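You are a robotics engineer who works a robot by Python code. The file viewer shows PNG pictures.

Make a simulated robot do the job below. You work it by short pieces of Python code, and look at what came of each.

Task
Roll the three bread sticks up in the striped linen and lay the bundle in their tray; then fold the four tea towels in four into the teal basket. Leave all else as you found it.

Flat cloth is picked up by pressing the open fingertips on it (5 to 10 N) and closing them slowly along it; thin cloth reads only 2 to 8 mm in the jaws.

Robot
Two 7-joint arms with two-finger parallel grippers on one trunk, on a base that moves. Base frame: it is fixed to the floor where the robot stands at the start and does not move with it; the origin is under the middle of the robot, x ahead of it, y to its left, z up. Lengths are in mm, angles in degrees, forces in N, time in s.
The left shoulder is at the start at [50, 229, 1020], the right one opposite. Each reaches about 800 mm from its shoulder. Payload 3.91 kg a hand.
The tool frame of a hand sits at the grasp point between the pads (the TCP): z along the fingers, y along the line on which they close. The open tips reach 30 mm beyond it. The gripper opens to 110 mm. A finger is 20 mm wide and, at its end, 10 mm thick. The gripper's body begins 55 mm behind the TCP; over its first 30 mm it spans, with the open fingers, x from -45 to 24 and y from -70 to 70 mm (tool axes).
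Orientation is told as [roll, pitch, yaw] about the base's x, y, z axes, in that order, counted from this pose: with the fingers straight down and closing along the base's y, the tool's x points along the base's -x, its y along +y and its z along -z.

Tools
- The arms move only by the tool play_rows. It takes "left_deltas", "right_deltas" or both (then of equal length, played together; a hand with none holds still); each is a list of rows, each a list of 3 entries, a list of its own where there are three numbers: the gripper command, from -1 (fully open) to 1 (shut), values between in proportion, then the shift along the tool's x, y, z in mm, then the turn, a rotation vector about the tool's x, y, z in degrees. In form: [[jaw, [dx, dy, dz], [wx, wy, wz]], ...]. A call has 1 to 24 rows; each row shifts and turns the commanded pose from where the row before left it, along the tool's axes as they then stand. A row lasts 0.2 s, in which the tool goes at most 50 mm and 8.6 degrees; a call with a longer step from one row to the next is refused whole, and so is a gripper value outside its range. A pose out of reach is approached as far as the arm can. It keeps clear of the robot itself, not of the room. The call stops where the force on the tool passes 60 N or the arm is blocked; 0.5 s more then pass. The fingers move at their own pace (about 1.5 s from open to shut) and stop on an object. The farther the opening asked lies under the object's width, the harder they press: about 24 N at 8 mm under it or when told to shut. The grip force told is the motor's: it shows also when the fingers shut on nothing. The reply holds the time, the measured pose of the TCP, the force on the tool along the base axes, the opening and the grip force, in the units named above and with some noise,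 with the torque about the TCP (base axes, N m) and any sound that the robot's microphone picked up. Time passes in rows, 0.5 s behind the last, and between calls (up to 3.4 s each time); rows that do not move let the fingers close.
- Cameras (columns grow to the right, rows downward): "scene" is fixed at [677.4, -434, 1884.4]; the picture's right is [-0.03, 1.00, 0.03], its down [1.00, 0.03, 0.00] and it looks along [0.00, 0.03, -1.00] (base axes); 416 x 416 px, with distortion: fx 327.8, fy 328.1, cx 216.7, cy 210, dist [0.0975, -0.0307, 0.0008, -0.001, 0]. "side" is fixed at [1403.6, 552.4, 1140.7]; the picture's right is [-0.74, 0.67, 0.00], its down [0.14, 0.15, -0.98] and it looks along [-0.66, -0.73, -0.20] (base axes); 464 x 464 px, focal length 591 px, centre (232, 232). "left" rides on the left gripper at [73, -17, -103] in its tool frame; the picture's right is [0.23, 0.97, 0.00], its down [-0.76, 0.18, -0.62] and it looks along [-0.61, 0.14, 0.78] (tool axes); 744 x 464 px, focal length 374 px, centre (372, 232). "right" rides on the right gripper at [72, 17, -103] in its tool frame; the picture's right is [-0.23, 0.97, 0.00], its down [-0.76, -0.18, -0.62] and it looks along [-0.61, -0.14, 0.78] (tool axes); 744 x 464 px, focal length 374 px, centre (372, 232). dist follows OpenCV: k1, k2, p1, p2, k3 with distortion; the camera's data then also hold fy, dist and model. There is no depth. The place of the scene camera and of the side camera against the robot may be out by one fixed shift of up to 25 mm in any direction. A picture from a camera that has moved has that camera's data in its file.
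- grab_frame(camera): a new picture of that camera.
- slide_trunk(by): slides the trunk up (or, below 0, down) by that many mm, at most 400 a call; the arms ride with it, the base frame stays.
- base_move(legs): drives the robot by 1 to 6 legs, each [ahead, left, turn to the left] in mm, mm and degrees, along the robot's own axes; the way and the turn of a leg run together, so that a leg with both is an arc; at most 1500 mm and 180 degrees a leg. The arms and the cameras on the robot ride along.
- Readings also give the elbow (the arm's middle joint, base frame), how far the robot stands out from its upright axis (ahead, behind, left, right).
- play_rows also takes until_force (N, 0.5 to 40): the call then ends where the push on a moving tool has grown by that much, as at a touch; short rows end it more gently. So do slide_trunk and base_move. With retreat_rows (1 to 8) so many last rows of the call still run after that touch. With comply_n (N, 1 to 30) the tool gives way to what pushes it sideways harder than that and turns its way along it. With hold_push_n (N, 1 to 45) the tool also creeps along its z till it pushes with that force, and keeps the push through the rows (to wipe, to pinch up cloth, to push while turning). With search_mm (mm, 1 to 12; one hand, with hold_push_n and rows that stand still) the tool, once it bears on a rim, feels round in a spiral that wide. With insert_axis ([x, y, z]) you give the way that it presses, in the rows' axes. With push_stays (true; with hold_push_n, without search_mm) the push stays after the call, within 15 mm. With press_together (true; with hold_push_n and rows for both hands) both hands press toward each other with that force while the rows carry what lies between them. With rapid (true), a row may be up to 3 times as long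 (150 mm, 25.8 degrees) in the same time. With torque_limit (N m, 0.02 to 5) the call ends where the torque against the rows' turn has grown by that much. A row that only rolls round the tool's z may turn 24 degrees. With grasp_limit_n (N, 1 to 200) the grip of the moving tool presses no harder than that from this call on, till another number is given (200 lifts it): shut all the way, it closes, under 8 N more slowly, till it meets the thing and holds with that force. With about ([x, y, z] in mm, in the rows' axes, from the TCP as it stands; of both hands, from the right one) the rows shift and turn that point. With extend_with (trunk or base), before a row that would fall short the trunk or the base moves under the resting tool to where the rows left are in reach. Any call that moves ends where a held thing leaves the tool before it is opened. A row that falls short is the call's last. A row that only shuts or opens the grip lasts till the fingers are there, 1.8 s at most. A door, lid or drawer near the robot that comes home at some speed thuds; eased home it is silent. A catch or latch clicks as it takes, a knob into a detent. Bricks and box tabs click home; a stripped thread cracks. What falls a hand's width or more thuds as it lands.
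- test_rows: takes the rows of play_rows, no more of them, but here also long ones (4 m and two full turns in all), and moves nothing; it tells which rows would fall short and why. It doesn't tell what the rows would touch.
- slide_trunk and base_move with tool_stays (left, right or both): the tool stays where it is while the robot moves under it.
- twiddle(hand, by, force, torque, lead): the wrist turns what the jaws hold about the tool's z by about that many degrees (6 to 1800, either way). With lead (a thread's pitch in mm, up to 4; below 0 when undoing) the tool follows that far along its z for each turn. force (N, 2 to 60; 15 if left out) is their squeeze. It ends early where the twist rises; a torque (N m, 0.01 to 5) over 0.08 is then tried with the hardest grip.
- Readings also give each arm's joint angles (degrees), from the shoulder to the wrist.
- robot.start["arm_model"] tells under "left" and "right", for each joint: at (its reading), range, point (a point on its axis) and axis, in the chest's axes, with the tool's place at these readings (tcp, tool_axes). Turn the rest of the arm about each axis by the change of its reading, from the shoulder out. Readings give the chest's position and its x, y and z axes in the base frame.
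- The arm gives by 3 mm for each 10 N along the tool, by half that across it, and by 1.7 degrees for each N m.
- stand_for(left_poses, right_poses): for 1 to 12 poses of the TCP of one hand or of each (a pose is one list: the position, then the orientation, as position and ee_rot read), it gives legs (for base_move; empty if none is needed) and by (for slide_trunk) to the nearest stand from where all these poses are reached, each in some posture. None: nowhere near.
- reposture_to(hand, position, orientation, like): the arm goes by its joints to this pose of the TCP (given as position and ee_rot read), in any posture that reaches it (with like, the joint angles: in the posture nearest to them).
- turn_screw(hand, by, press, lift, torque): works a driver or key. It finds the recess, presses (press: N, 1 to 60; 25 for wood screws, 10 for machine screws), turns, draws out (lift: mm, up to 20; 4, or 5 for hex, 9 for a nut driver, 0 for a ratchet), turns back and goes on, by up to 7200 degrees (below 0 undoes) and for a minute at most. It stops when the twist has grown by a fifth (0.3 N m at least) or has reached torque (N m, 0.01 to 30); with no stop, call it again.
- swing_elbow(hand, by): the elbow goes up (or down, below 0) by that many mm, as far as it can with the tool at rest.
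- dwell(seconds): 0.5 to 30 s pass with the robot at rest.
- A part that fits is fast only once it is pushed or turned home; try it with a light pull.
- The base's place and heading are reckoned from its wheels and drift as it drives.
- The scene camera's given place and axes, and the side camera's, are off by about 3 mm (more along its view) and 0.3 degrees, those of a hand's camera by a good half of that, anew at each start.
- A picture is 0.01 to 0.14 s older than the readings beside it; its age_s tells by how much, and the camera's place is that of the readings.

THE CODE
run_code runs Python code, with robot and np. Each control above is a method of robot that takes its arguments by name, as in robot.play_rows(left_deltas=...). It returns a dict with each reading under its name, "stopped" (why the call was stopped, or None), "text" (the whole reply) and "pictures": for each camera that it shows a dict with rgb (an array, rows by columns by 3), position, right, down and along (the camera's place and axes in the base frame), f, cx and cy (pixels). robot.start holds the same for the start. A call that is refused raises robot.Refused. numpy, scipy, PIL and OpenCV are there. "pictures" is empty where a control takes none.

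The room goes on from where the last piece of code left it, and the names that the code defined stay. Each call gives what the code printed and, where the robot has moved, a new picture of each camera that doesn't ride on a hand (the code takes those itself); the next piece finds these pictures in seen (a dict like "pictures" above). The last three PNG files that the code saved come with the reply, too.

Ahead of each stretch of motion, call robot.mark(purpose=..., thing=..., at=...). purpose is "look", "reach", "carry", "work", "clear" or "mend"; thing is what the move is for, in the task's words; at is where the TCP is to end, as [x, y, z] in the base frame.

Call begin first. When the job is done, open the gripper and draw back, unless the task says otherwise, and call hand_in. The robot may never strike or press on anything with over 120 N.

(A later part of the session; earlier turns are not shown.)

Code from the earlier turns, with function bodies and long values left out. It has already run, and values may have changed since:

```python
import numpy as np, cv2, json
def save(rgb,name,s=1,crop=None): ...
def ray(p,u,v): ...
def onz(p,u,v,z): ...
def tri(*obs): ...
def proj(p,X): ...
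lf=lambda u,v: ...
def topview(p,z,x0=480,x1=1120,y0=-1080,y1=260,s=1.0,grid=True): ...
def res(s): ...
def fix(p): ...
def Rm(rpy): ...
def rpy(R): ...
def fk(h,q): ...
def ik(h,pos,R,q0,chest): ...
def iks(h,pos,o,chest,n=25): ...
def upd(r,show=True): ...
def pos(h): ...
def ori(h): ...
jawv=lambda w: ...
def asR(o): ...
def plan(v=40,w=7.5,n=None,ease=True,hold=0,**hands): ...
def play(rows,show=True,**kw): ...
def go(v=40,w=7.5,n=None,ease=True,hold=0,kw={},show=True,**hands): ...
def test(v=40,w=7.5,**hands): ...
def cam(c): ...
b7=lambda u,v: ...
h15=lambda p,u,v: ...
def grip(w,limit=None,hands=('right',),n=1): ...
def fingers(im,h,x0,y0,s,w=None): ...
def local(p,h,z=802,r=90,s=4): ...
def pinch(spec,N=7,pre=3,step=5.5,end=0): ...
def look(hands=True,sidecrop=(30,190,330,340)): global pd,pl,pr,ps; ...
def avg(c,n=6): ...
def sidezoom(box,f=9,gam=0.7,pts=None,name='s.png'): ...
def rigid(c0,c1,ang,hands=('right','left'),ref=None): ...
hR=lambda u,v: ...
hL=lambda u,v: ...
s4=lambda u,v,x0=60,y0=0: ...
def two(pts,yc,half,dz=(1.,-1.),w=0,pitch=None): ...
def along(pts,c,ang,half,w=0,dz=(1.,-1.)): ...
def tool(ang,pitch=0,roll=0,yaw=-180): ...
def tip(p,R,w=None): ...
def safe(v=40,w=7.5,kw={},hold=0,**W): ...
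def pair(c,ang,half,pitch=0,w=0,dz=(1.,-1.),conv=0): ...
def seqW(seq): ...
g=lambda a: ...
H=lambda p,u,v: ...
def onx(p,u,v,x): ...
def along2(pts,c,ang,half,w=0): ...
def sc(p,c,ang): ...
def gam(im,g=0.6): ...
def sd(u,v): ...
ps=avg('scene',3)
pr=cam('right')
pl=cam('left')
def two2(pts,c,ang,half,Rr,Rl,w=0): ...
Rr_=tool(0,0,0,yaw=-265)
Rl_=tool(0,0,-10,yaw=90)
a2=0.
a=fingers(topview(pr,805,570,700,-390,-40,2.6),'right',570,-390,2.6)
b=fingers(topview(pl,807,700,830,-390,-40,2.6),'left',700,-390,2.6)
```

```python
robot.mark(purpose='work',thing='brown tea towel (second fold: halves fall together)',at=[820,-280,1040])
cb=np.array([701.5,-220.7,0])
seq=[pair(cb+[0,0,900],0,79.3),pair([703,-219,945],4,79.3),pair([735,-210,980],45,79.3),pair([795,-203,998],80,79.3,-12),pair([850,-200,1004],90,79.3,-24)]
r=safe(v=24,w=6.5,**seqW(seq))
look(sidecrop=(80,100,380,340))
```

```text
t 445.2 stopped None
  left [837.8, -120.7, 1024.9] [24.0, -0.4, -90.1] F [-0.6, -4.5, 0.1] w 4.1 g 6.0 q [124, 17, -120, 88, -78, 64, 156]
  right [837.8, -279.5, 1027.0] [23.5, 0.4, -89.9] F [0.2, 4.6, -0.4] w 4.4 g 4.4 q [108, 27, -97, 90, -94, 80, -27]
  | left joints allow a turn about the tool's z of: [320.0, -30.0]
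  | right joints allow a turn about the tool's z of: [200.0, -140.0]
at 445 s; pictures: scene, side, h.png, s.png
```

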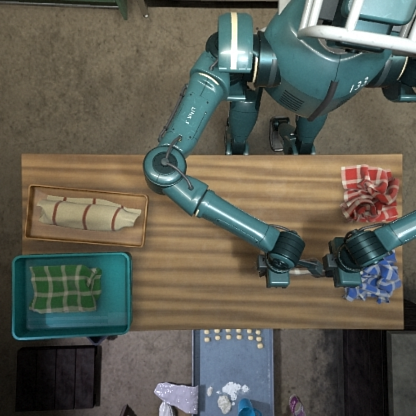

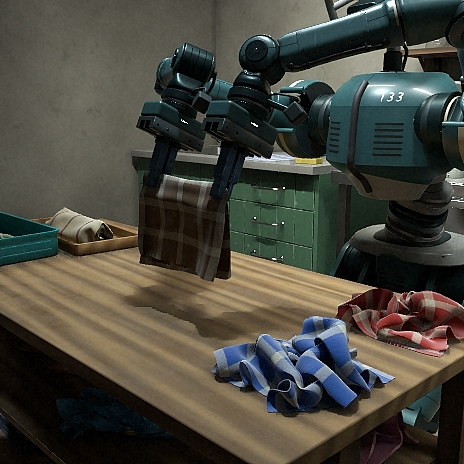

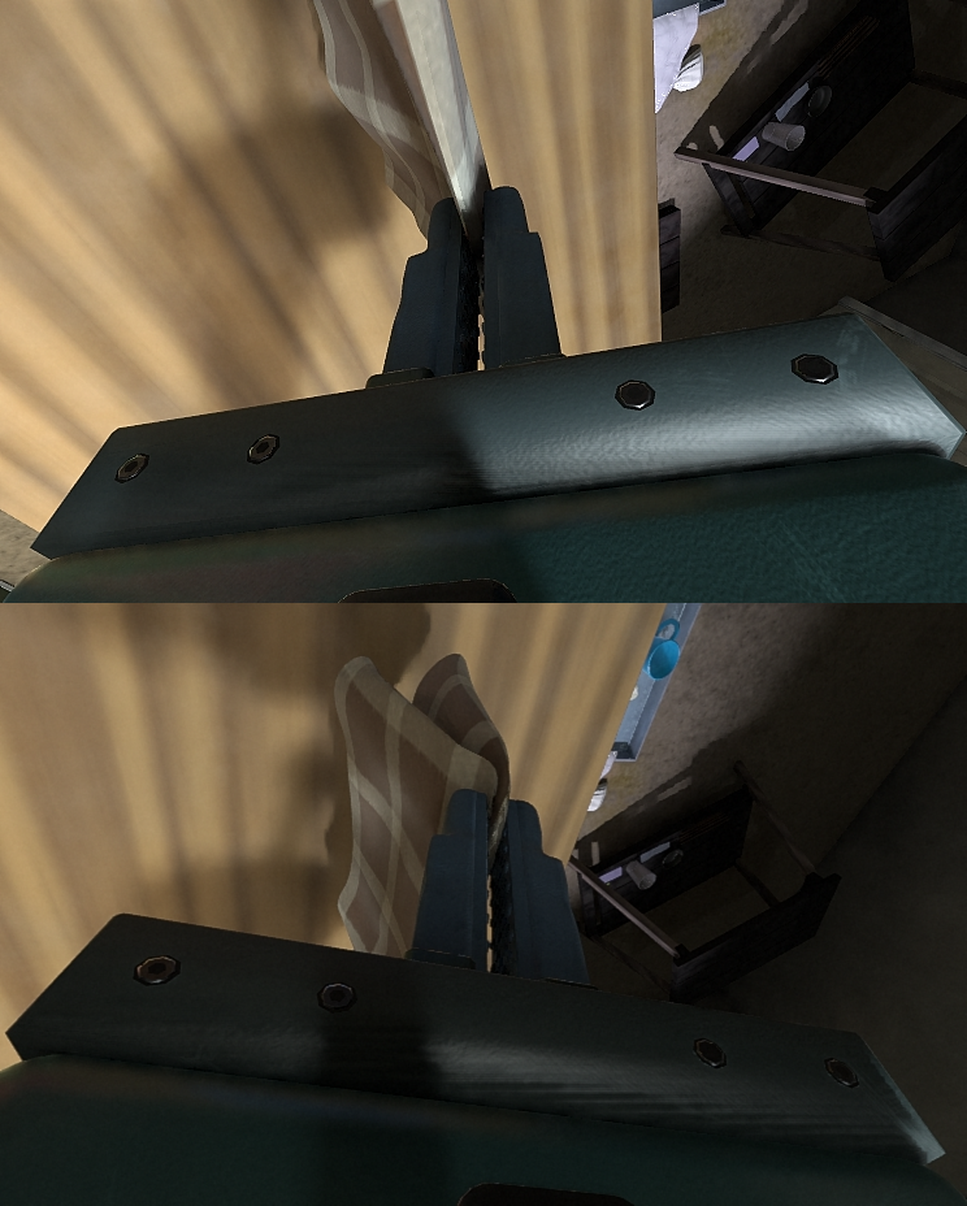

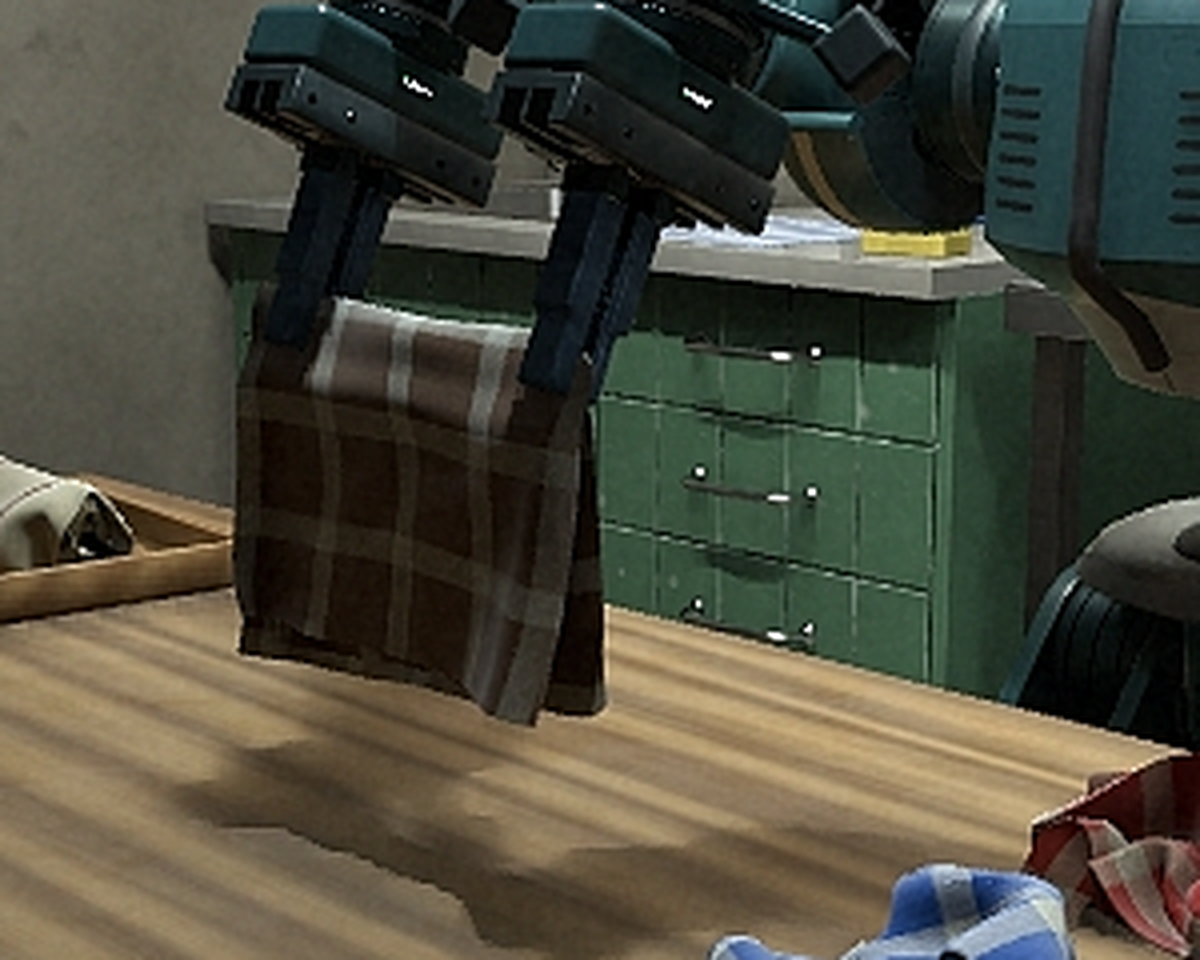

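```python
robot.mark(purpose='carry',thing='brown tea towel, folded in four, to the teal basket',at=[910,-910,1045])
r=safe(v=24,w=6.5,**seqW([pair([935,-200,1020],90,77.8,-38)]))
if r and not r['stopped']:
    r=robot.base_move(legs=[[0,-630,0]]);upd(r)
    print({k:v for k,v in r.items() if 'base' in k})
look(sidecrop=(0,100,250,300))
save(topview(ps,815,780,1120,-1060,-600,2.2),'b.png',1)
```

```text
t 447.2 stopped None
  left [917.3, -121.3, 1043.1] [37.9, 0.2, -90.0] F [-0.7, -1.9, 0.3] w 4.1 g 5.6 q [122, 12, -123, 76, -88, 55, 156]
  right [916.1, -278.8, 1044.4] [38.2, -0.4, -90.4] F [0.7, 2.2, -0.3] w 4.4 g 5.1 q [107, 23, -99, 80, -107, 71, -28]
  | left joints allow a turn about the tool's z of: [320.0, -20.0]
  | right joints allow a turn about the tool's z of: [230.0, -140.0]
t 453.1 stopped None
  left [921.2, -743.7, 1042.3] [37.8, 0.5, -90.0] F [-0.7, -2.4, 0.3] w 4.1 g 5.5 q [122, 12, -123, 76, -88, 56, 155]
  right [920.0, -901.2, 1044.1] [38.2, -0.2, -90.3] F [0.7, 2.0, -0.5] w 4.4 g 4.7 q [107, 23, -99, 80, -107, 70, -28]
{}
at 453 s; pictures: scene, side, h.png, s.png, b.png
```

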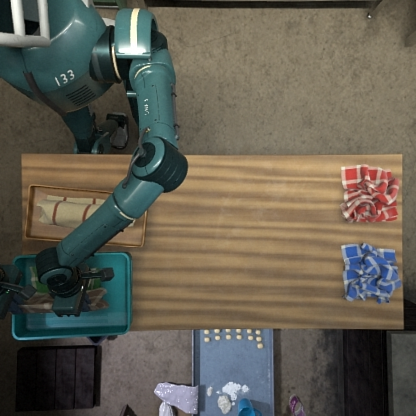

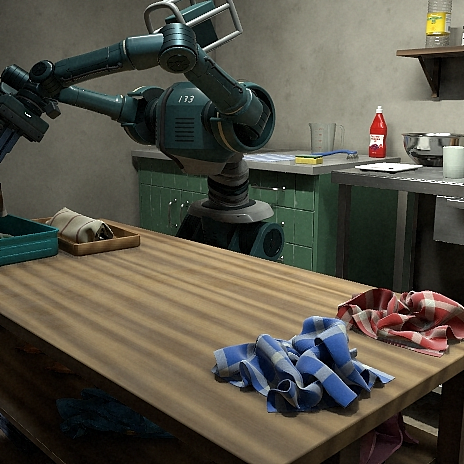

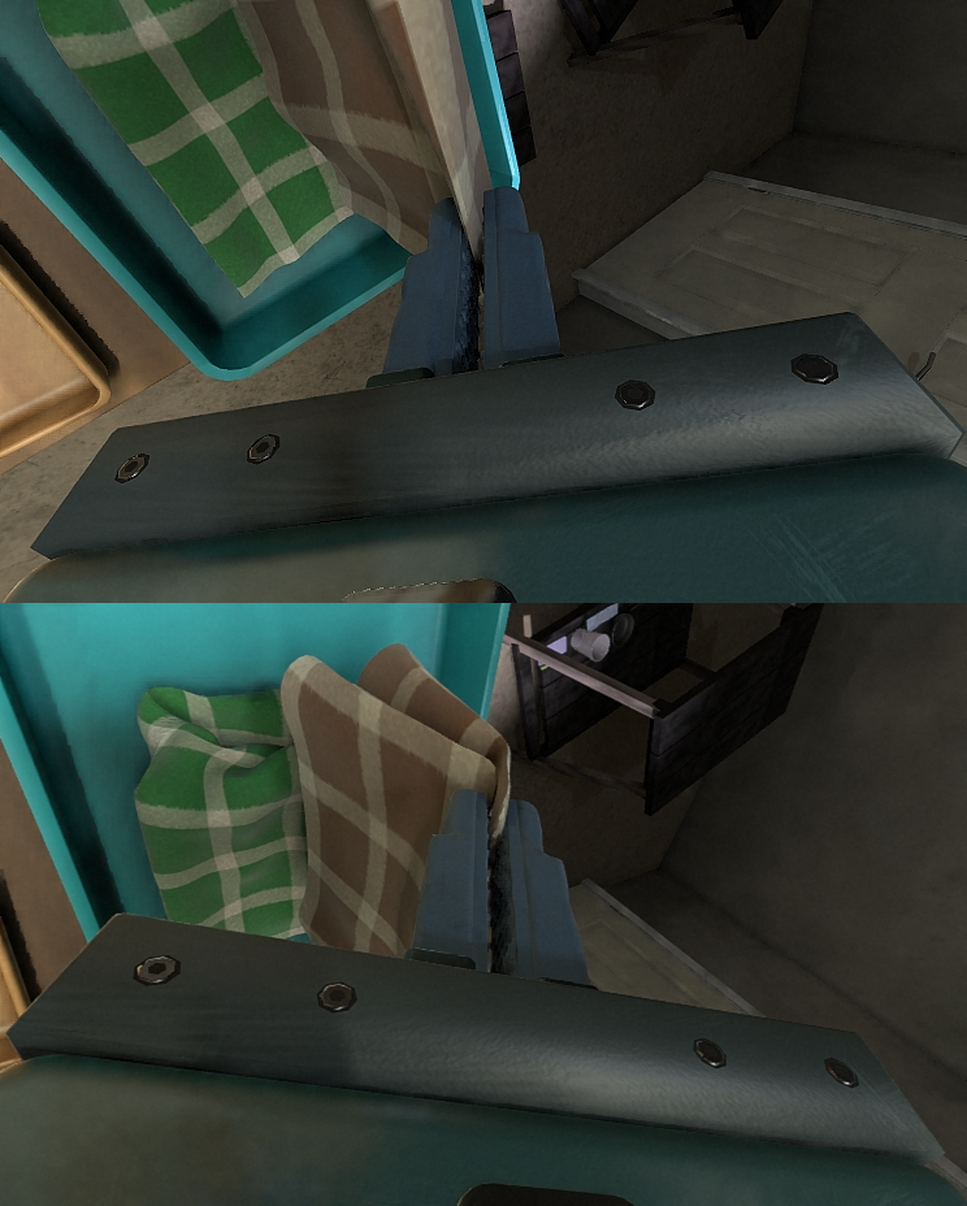

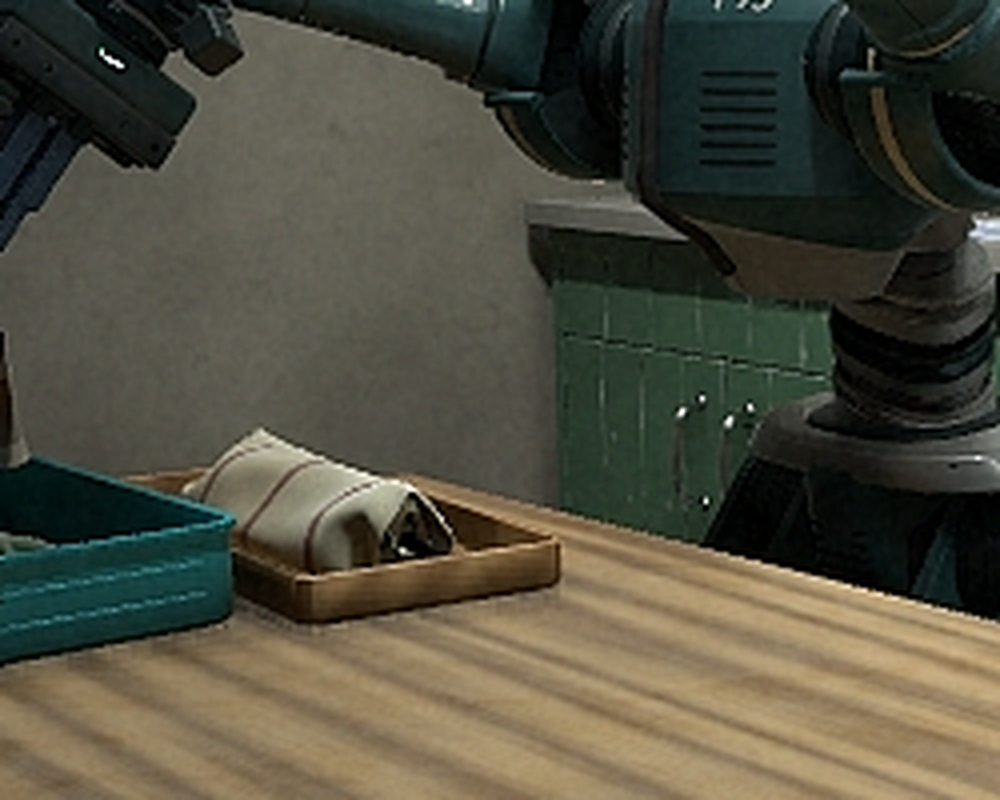

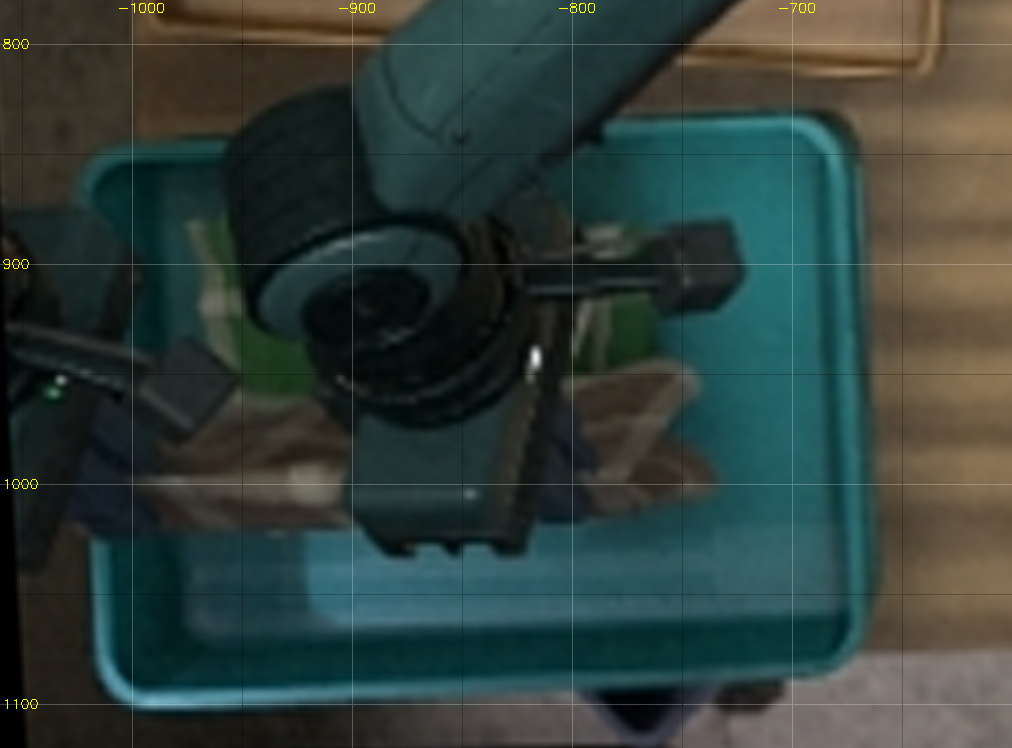

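```python
for nm,f,uv,z in [('green near -y',hR,(243,297),812),('green near edge',hR,(42,15),815),('green -y edge',hR,(350,212),815),('green near +y',hL,(140,695),825),('green +y',hL,(270,688),822),('green near',hL,(170,915),815),
  ('rim near -y',hR,(215,373),865),('rim near',hR,(5,150),865),('rim -y',hR,(400,277),865),('rim far',hR,(510,170),865),('rim far2',hR,(467,5),865),('rim near L',hL,(5,700),865),('rim far L',hL,(500,610),865)]:
    print(nm,onz(*f(*uv),z).round(0))
print(r['text'][-600:])
```

```text
green near -y [ 870. -986.  812.]
green near edge [ 868. -818.  815.]
green -y edge [ 959. -968.  815.]
green near +y [ 882. -774.  825.]
green +y [ 945. -770.  822.]
green near [ 875. -923.  815.]
rim near -y [ 835. -993.  865.]
rim near [ 829. -856.  865.]
rim -y [  958. -1003.   865.]
rim far [1066. -975.  865.]
rim far2 [1060. -868.  865.]
rim near L [ 834. -762.  865.]
rim far L [1064. -708.  865.]
, 76.3, -88.2, 55.5, 155.4]
left_elbow: [604.9, -528.9, 1253.8]
right_position: [920.0, -901.2, 1044.1]
right_ee_rot: [38.2, -0.2, -90.3]
right_ft_force: [0.7, 2.0, -0.5]
right_ft_torque: [0.1, 0.07, 0.07]
right_width: 4.4
right_gripper_force: 4.7
right_joint angles: [107.0, 23.1, -99.0, 80.1, -107.4, 70.5, -28.2]
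right_elbow: [618.1, -1137.0, 1185.1]
trunk travel left (down, up): [-322.0, 181.0]
robot x, y, heading: [286.5, -800.7, 0.0]
stands out: [660.0, 300.0, 350.0, 400.0]
chest position: [287.6, -805.1, 1102.6]
chest axes: [[1.0, -0.0004, 0.0], [0.0004, 1.0, 0.0004], [0.0, -0.0004, 1.0]]
at 453 s; pictures: none, as the robot has not moved
```

```python
yc=-830;hf=77.8
robot.mark(purpose='carry',thing='brown tea towel into the teal basket',at=[888,-908,864])
seq=[pair([988,yc+3,998],91,hf,-46),pair([1010,yc+2,962],92,hf,-49),pair([1002,yc+2,932],92,hf,-46),pair([952,yc,880],92,hf,-37),pair([903,yc-2,838],92,hf,-29)]
r=safe(v=18,w=6,kw=dict(),**seqW(seq))
look(sidecrop=None)
```

```text
t 457.0 stopped None
  left [886.1, -754.0, 863.4] [29.1, 0.0, -88.1] F [-0.3, -0.2, 0.5] w 4.1 g 6.0 q [100, 12, -119, 79, -105, 56, 168]
  right [891.5, -909.4, 865.4] [29.1, 0.0, -88.1] F [0.6, -0.1, -0.2] w 4.4 g 4.7 q [91, 25, -105, 83, -114, 61, -24]
  | left joints allow a turn about the tool's z of: [340.0, -10.0]
  | right joints allow a turn about the tool's z of: [230.0, -150.0]
at 457 s; pictures: scene, side, h.png
```

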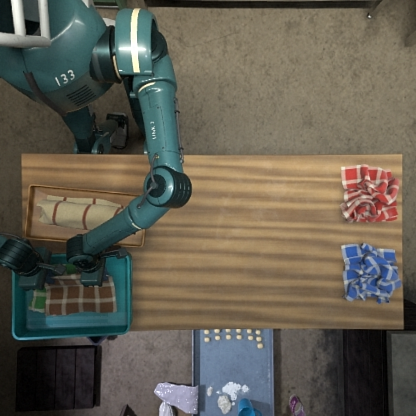

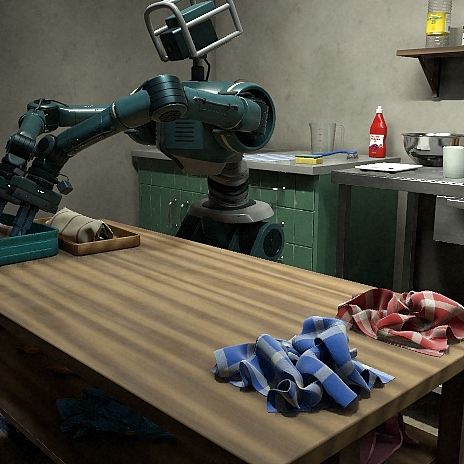

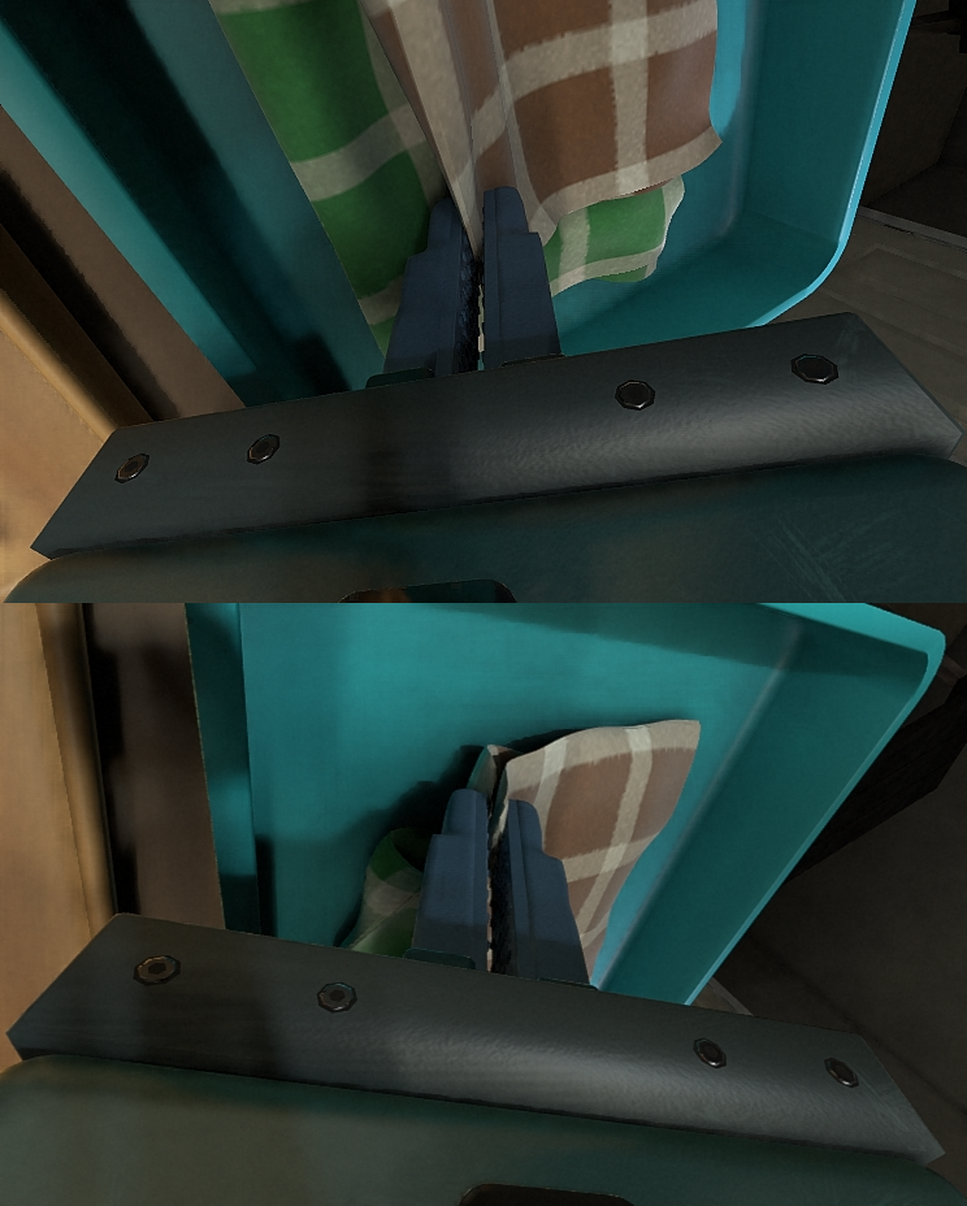

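```python
robot.mark(purpose='clear',thing='brown tea towel (let go in the basket)',at=[640,-900,960])
seq=[pair([897,yc-2,838],92,hf,-30,w=16),pair([889,yc-2,841],92,hf,-30,w=30),pair([879,yc-2,864],92,hf,-25,w=32),pair([852,yc-2,915],92,hf+4,-14,w=36)]
W=seqW(seq)
W['right']+=[([745,-860,975],Rm([0,0,-90]),40),([640,-800,960],Rm([0,0,-90]),40),([568,-765,925],Rm([0,0,-90]),40)]
W['left']+=[([780,-660,985],Rm([0,0,215]),40),([680,-590,975],Rm([0,0,150]),40),([585,-545,950],Rm([0,0,92]),40)]
class _P: pass
rows1=plan(v=[4,6,14,26],**seqW(seq),ease=False)
r=play(rows1)
if not r['stopped']:
    W2={h:W[h][4:] for h in W}
    r=safe(v=40,w=8,**W2)
look(hands=False,sidecrop=(0,150,200,290))
save(topview(ps,825,780,1120,-1060,-600,2.2),'b.png',1)
```

```text
t 459.1 stopped None
  left [842.0, -751.4, 943.3] [13.7, 0.2, -87.7] F [0.2, -0.1, 0.1] w 36.0 g 0.1 q [106, 16, -109, 80, -85, 73, 155]
  right [848.0, -914.2, 945.4] [13.7, 0.3, -87.9] F [0.7, -0.3, -0.2] w 35.9 g 0.1 q [100, 26, -100, 84, -92, 78, -34]
  | left joints allow a turn about the tool's z of: [320.0, -20.0]
  | right joints allow a turn about the tool's z of: [200.0, -130.0]
NOT MOVED 175 rows: left hand would fall short: row 20, 21, 22 (row 20: joint 7 at its end (1 is at the shoulder); short by 14.0 mm and 52.0 degrees; another posture of the arm reaches the last pose; with extend_with the robot looks for a place from which the rows are in reach)
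at 459 s; pictures: scene, side, s.png, b.png
```

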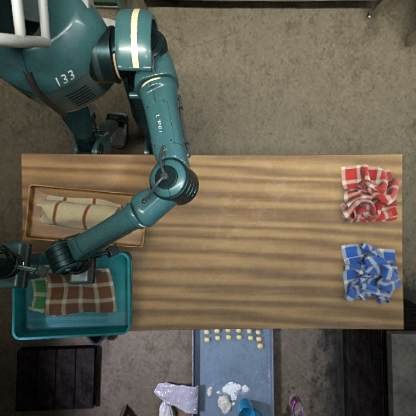

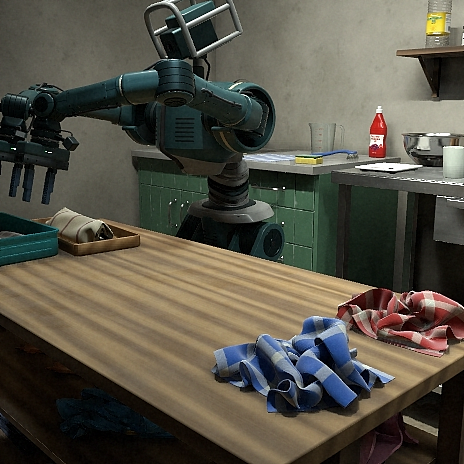

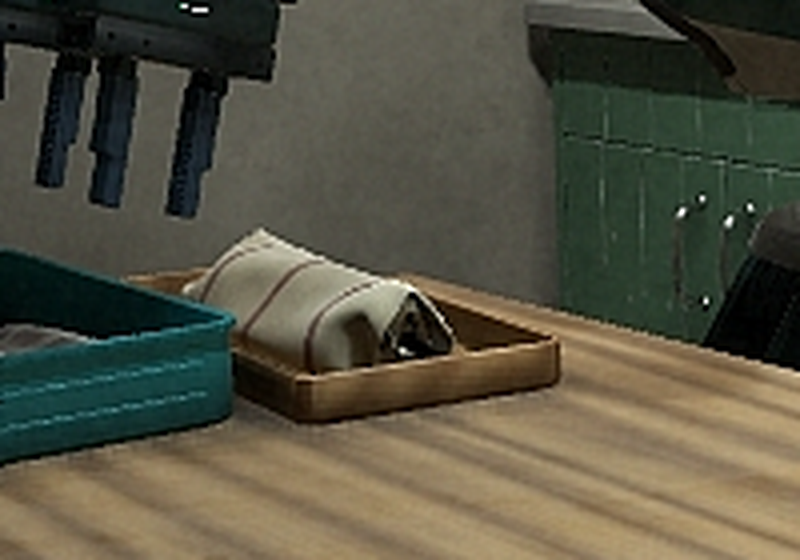

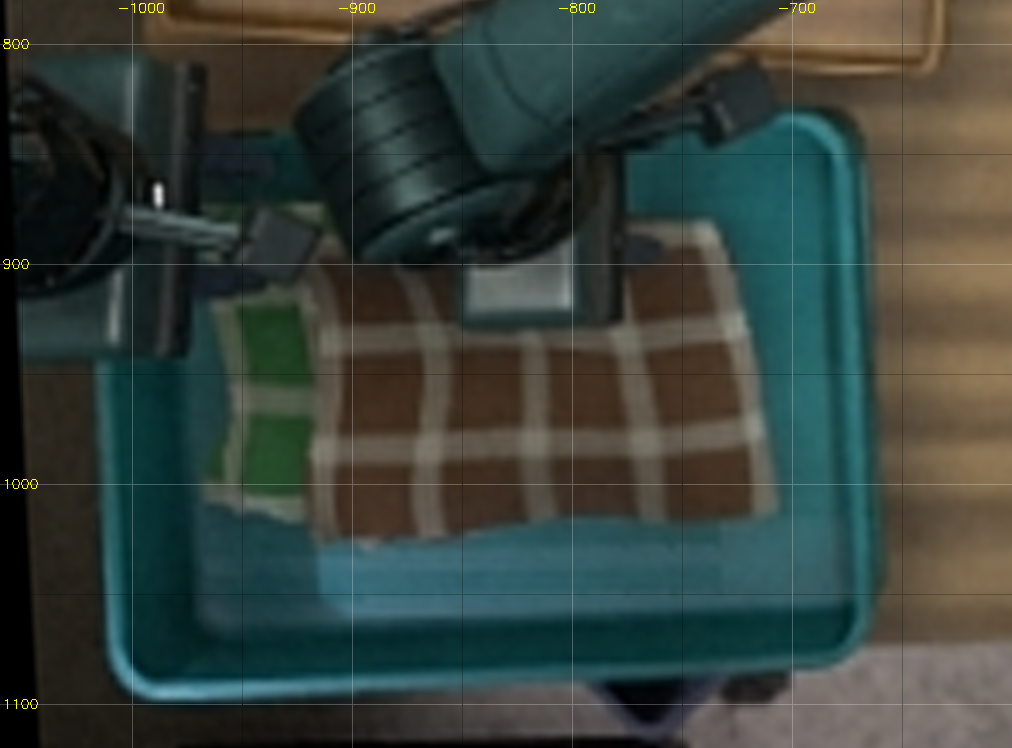

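```python
robot.mark(purpose='reach',thing='red tea towel, near right corner',at=[562,10,925])
r=safe(v=40,w=8,right=[([745,-860,975],Rm([0,0,-90]),42),([640,-800,960],Rm([0,0,-90]),42),([566,-765,925],Rm([0,0,-90]),42)],
 left=[([780,-660,985],Rm([0,0,215]),42),([680,-590,975],Rm([0,0,155]),42),([590,-535,955],Rm([0,0,104]),42)])
if r and not r['stopped']:
    r=robot.base_move(legs=[[-5,770,0]]);upd(r);print([l for l in r['text'].split('\n') if 'heading' in l])
look(sidecrop=(230,240,464,400))
save(topview(ps,802,480,1020,-120,260,2.0),'b.png',1)
```

```text
t 464.2 stopped None
  left [590.0, -533.6, 952.6] [-0.4, 0.0, 103.5] F [-0.1, -0.2, 0.1] w 42.0 g 0.1 q [107, 76, -99, 138, -82, 92, -15]
  right [565.9, -765.3, 922.6] [0.1, -0.2, -90.1] F [0.3, -0.1, 0.1] w 41.9 g 0.1 q [102, 7, -97, 117, -82, 80, 19]
  | left joints allow a turn about the tool's z of: [150.0, -180.0]
  | right joints allow a turn about the tool's z of: [200.0, -190.0]
t 471.3 stopped None
  left [602.3, 215.0, 952.6] [-0.3, 0.1, 102.3] F [-0.1, -0.2, -0.1] w 42.0 g 0.1 q [107, 76, -99, 138, -82, 92, -15]
  right [572.0, -15.7, 922.5] [0.0, -0.2, -91.5] F [0.1, 0.1, -0.2] w 41.9 g 0.1 q [102, 7, -97, 117, -82, 80, 19]
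['robot x, y, heading: [291.9, -45.7, -1.4]']
at 471 s; pictures: scene, side, h.png, s.png, b.png
```

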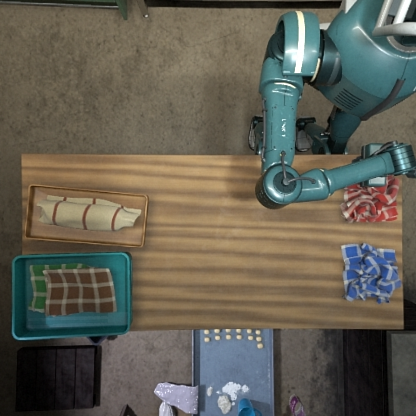

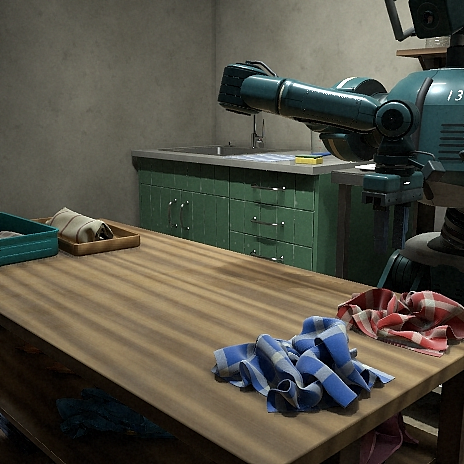

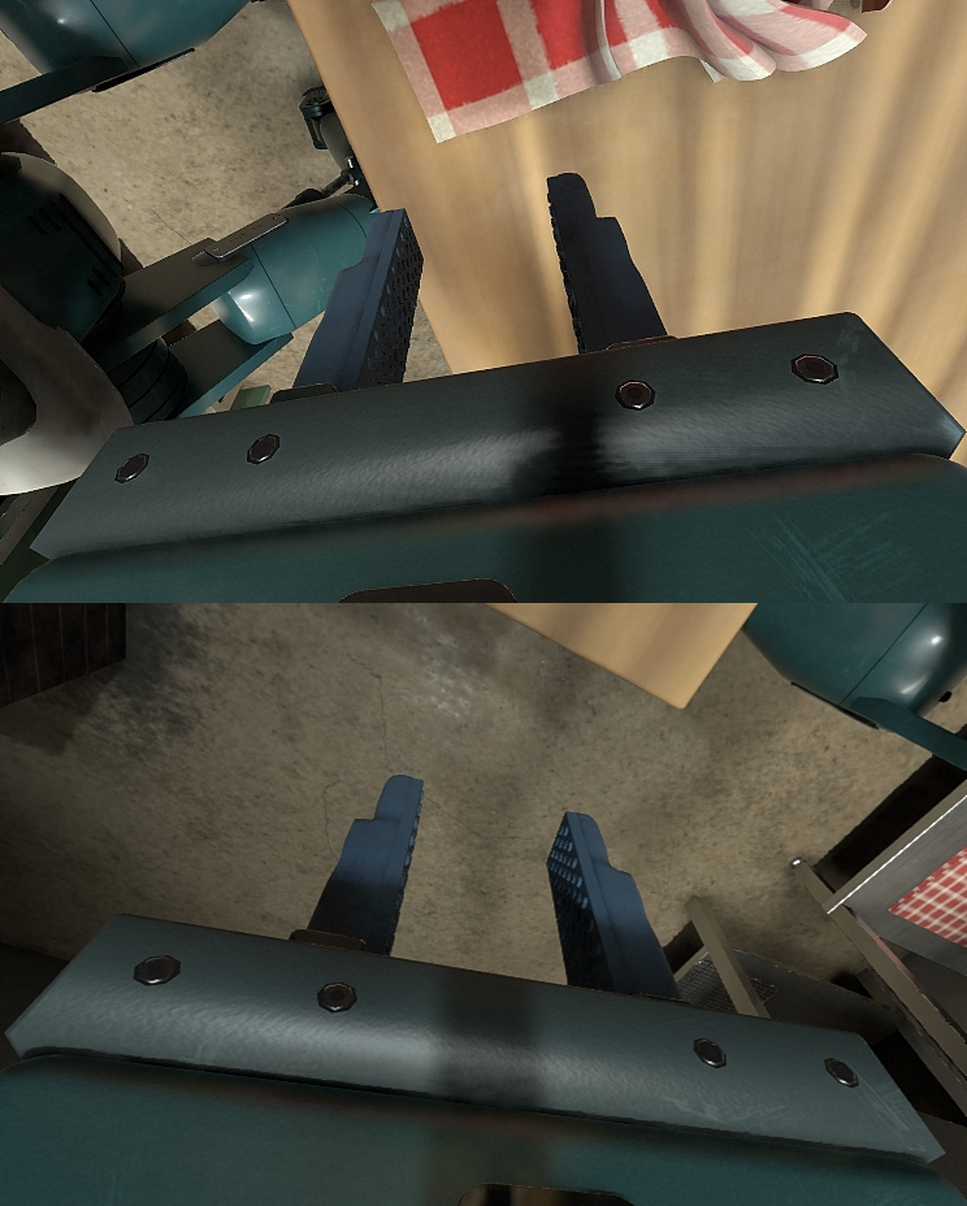

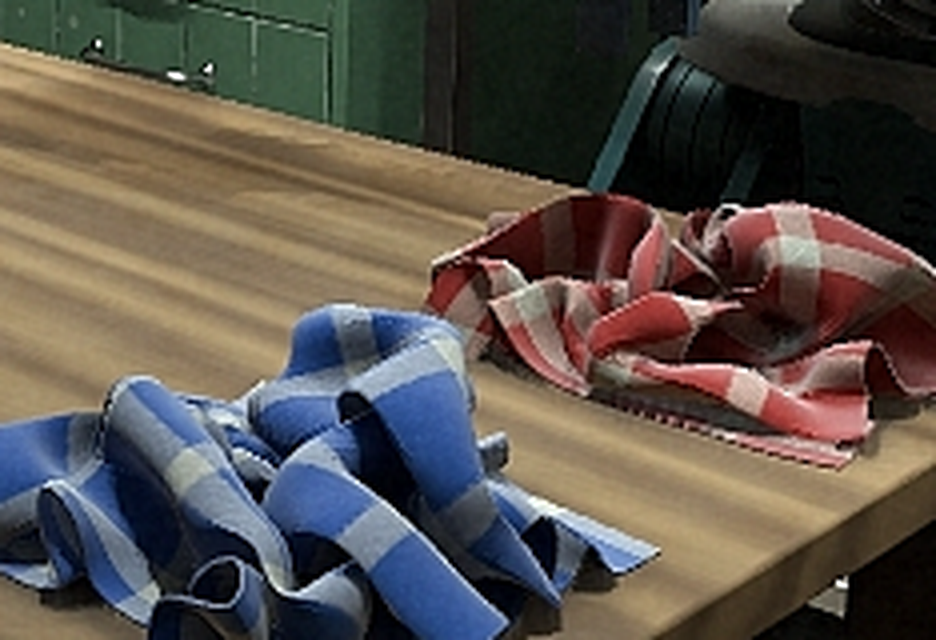

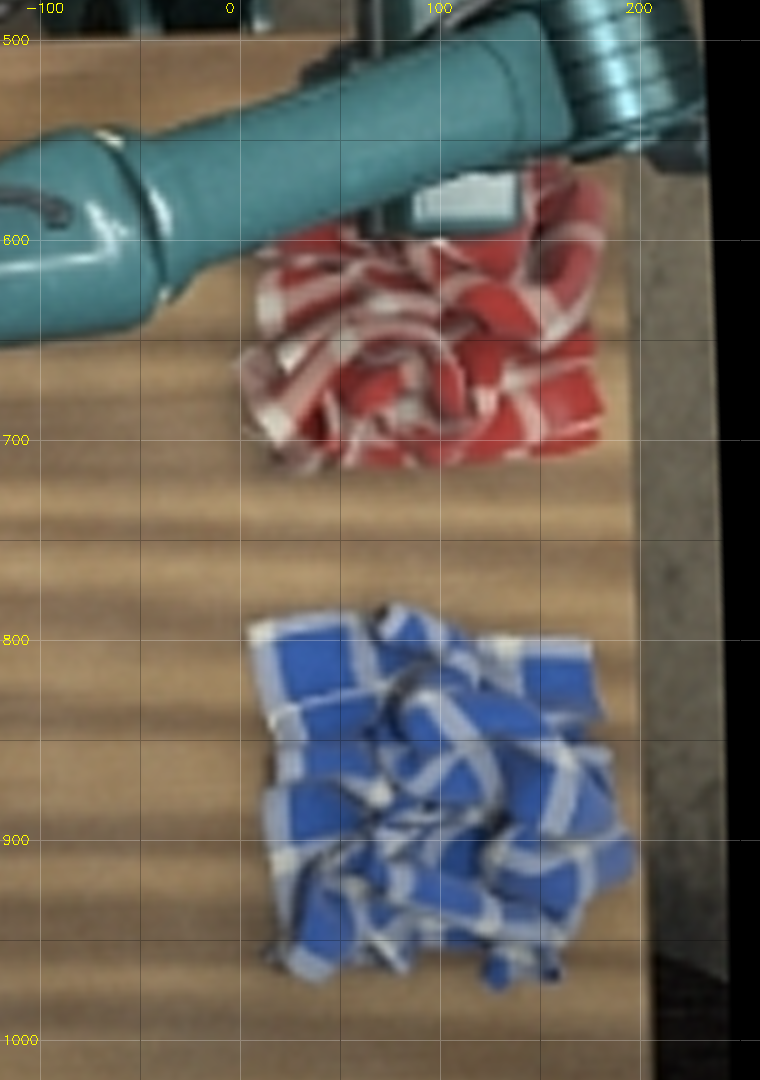

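```python
for uv in [(440,142),(372,3),(530,111),(600,84),(555,100)]: print(uv,onz(*hR(*uv),802).round(1))
print('table corner',onz(*hL(683,709),801).round(0))
save(topview(pr,802,510,720,-50,70,4.5),'a.png',1)
```

```text
(440, 142) [550.9 -19.2 802. ]
(372, 3) [542.   40.7 802. ]
(530, 111) [594.3 -16.  802. ]
(600, 84) [626.  -12.4 802. ]
(555, 100) [606.  -14.1 802. ]
table corner [512. 174. 801.]
at 471 s; pictures: a.png
```

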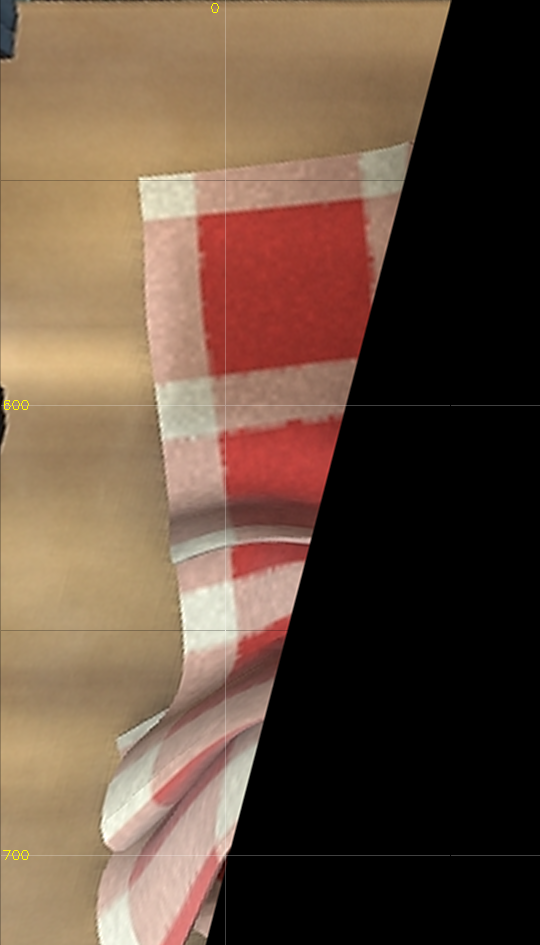

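```python
robot.mark(purpose='reach',thing='red tea towel, near right corner',at=[570,4,833])
r=safe(v=22,right=[([573,1,870],Rm([0,0,-86]),40),([573.5,4,835.5],Rm([0,0,-85]),40)],left=[([598,225,948],Rm([0,0,96]),40),([596,230,945],Rm([0,0,93]),40)])
p0=cam('right')
r=pinch(dict(right=[-4,0,0]),N=8,pre=4)
pr=cam('right');save(np.vstack([p0['rgb'][:300],pr['rgb'][:300]]),'h.png',1.3)
```

```text
t 473.1 stopped None
  left [595.3, 230.0, 945.1] [0.0, 0.1, 92.9] F [-0.1, 0.0, 0.2] w 39.0 g 0.1 q [106, 80, -99, 138, -83, 92, -27]
  right [573.7, 4.4, 835.6] [0.0, 0.0, -85.2] F [0.2, 0.1, -0.1] w 38.9 g 0.0 q [93, 1, -107, 111, -94, 74, 14]
  | left joints allow a turn about the tool's z of: [140.0, -200.0]
  | right joints allow a turn about the tool's z of: [160.0, -180.0]
t 476.8 stopped None
  left [595.1, 230.1, 945.1] [-0.1, 0.0, 92.9] F [0.0, -0.2, 0.2] w 39.0 g 0.1 q [106, 80, -99, 138, -83, 92, -27]
  right [570.5, 3.9, 832.7] [0.4, 0.3, -85.0] F [1.5, 0.6, 7.4] w 3.4 g 6.1 q [92, 1, -107, 112, -95, 73, 15]
  | right joints allow a turn about the tool's z of: [160.0, -180.0]
at 477 s; pictures: scene, side, h.png
```

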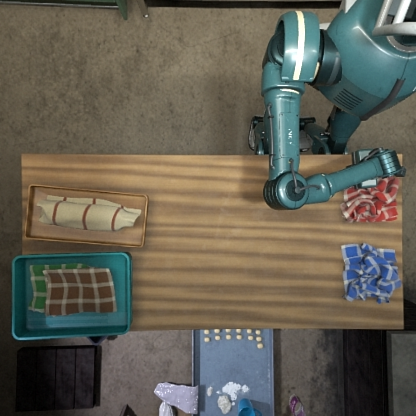

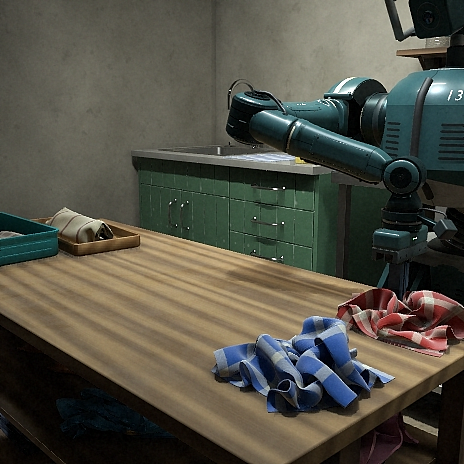

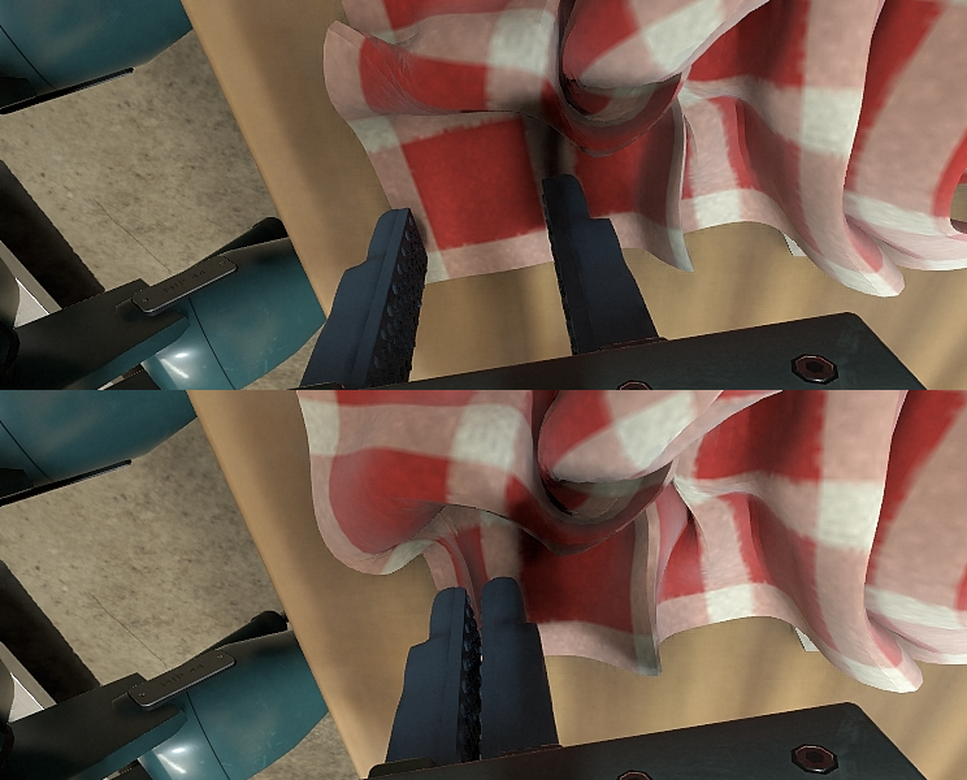

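```python
robot.mark(purpose='work',thing='red tea towel (draw the near hem straight)',at=[575,-105,872])
r=safe(v=20,right=[tip([571,-25,822],tool(3,0,3,yaw=-90),0),tip([575,-98,840],tool(0,0,12,yaw=-90),0)],
     left=[([588,195,930],Rm([0,0,92]),38),([575,118,892],Rm([0,0,90]),38)])
look(sidecrop=(230,240,464,400))
save(local(pl,'left',803,r=90,s=4.5),'a.png',1)
```

```text
t 479.0 stopped None
  left [575.0, 117.9, 892.1] [0.1, 0.1, 90.4] F [-0.1, 0.0, 0.1] w 39.0 g 0.0 q [98, 54, -103, 142, -93, 82, -1]
  right [574.1, -104.9, 866.4] [-0.4, 11.6, -89.9] F [0.5, -0.1, 0.3] w 2.8 g 4.2 q [95, 32, -106, 133, -98, 66, 10]
  | left joints allow a turn about the tool's z of: [170.0, -170.0]
  | right joints allow a turn about the tool's z of: [160.0, -180.0]
at 479 s; pictures: scene, side, h.png, s.png, a.png
```

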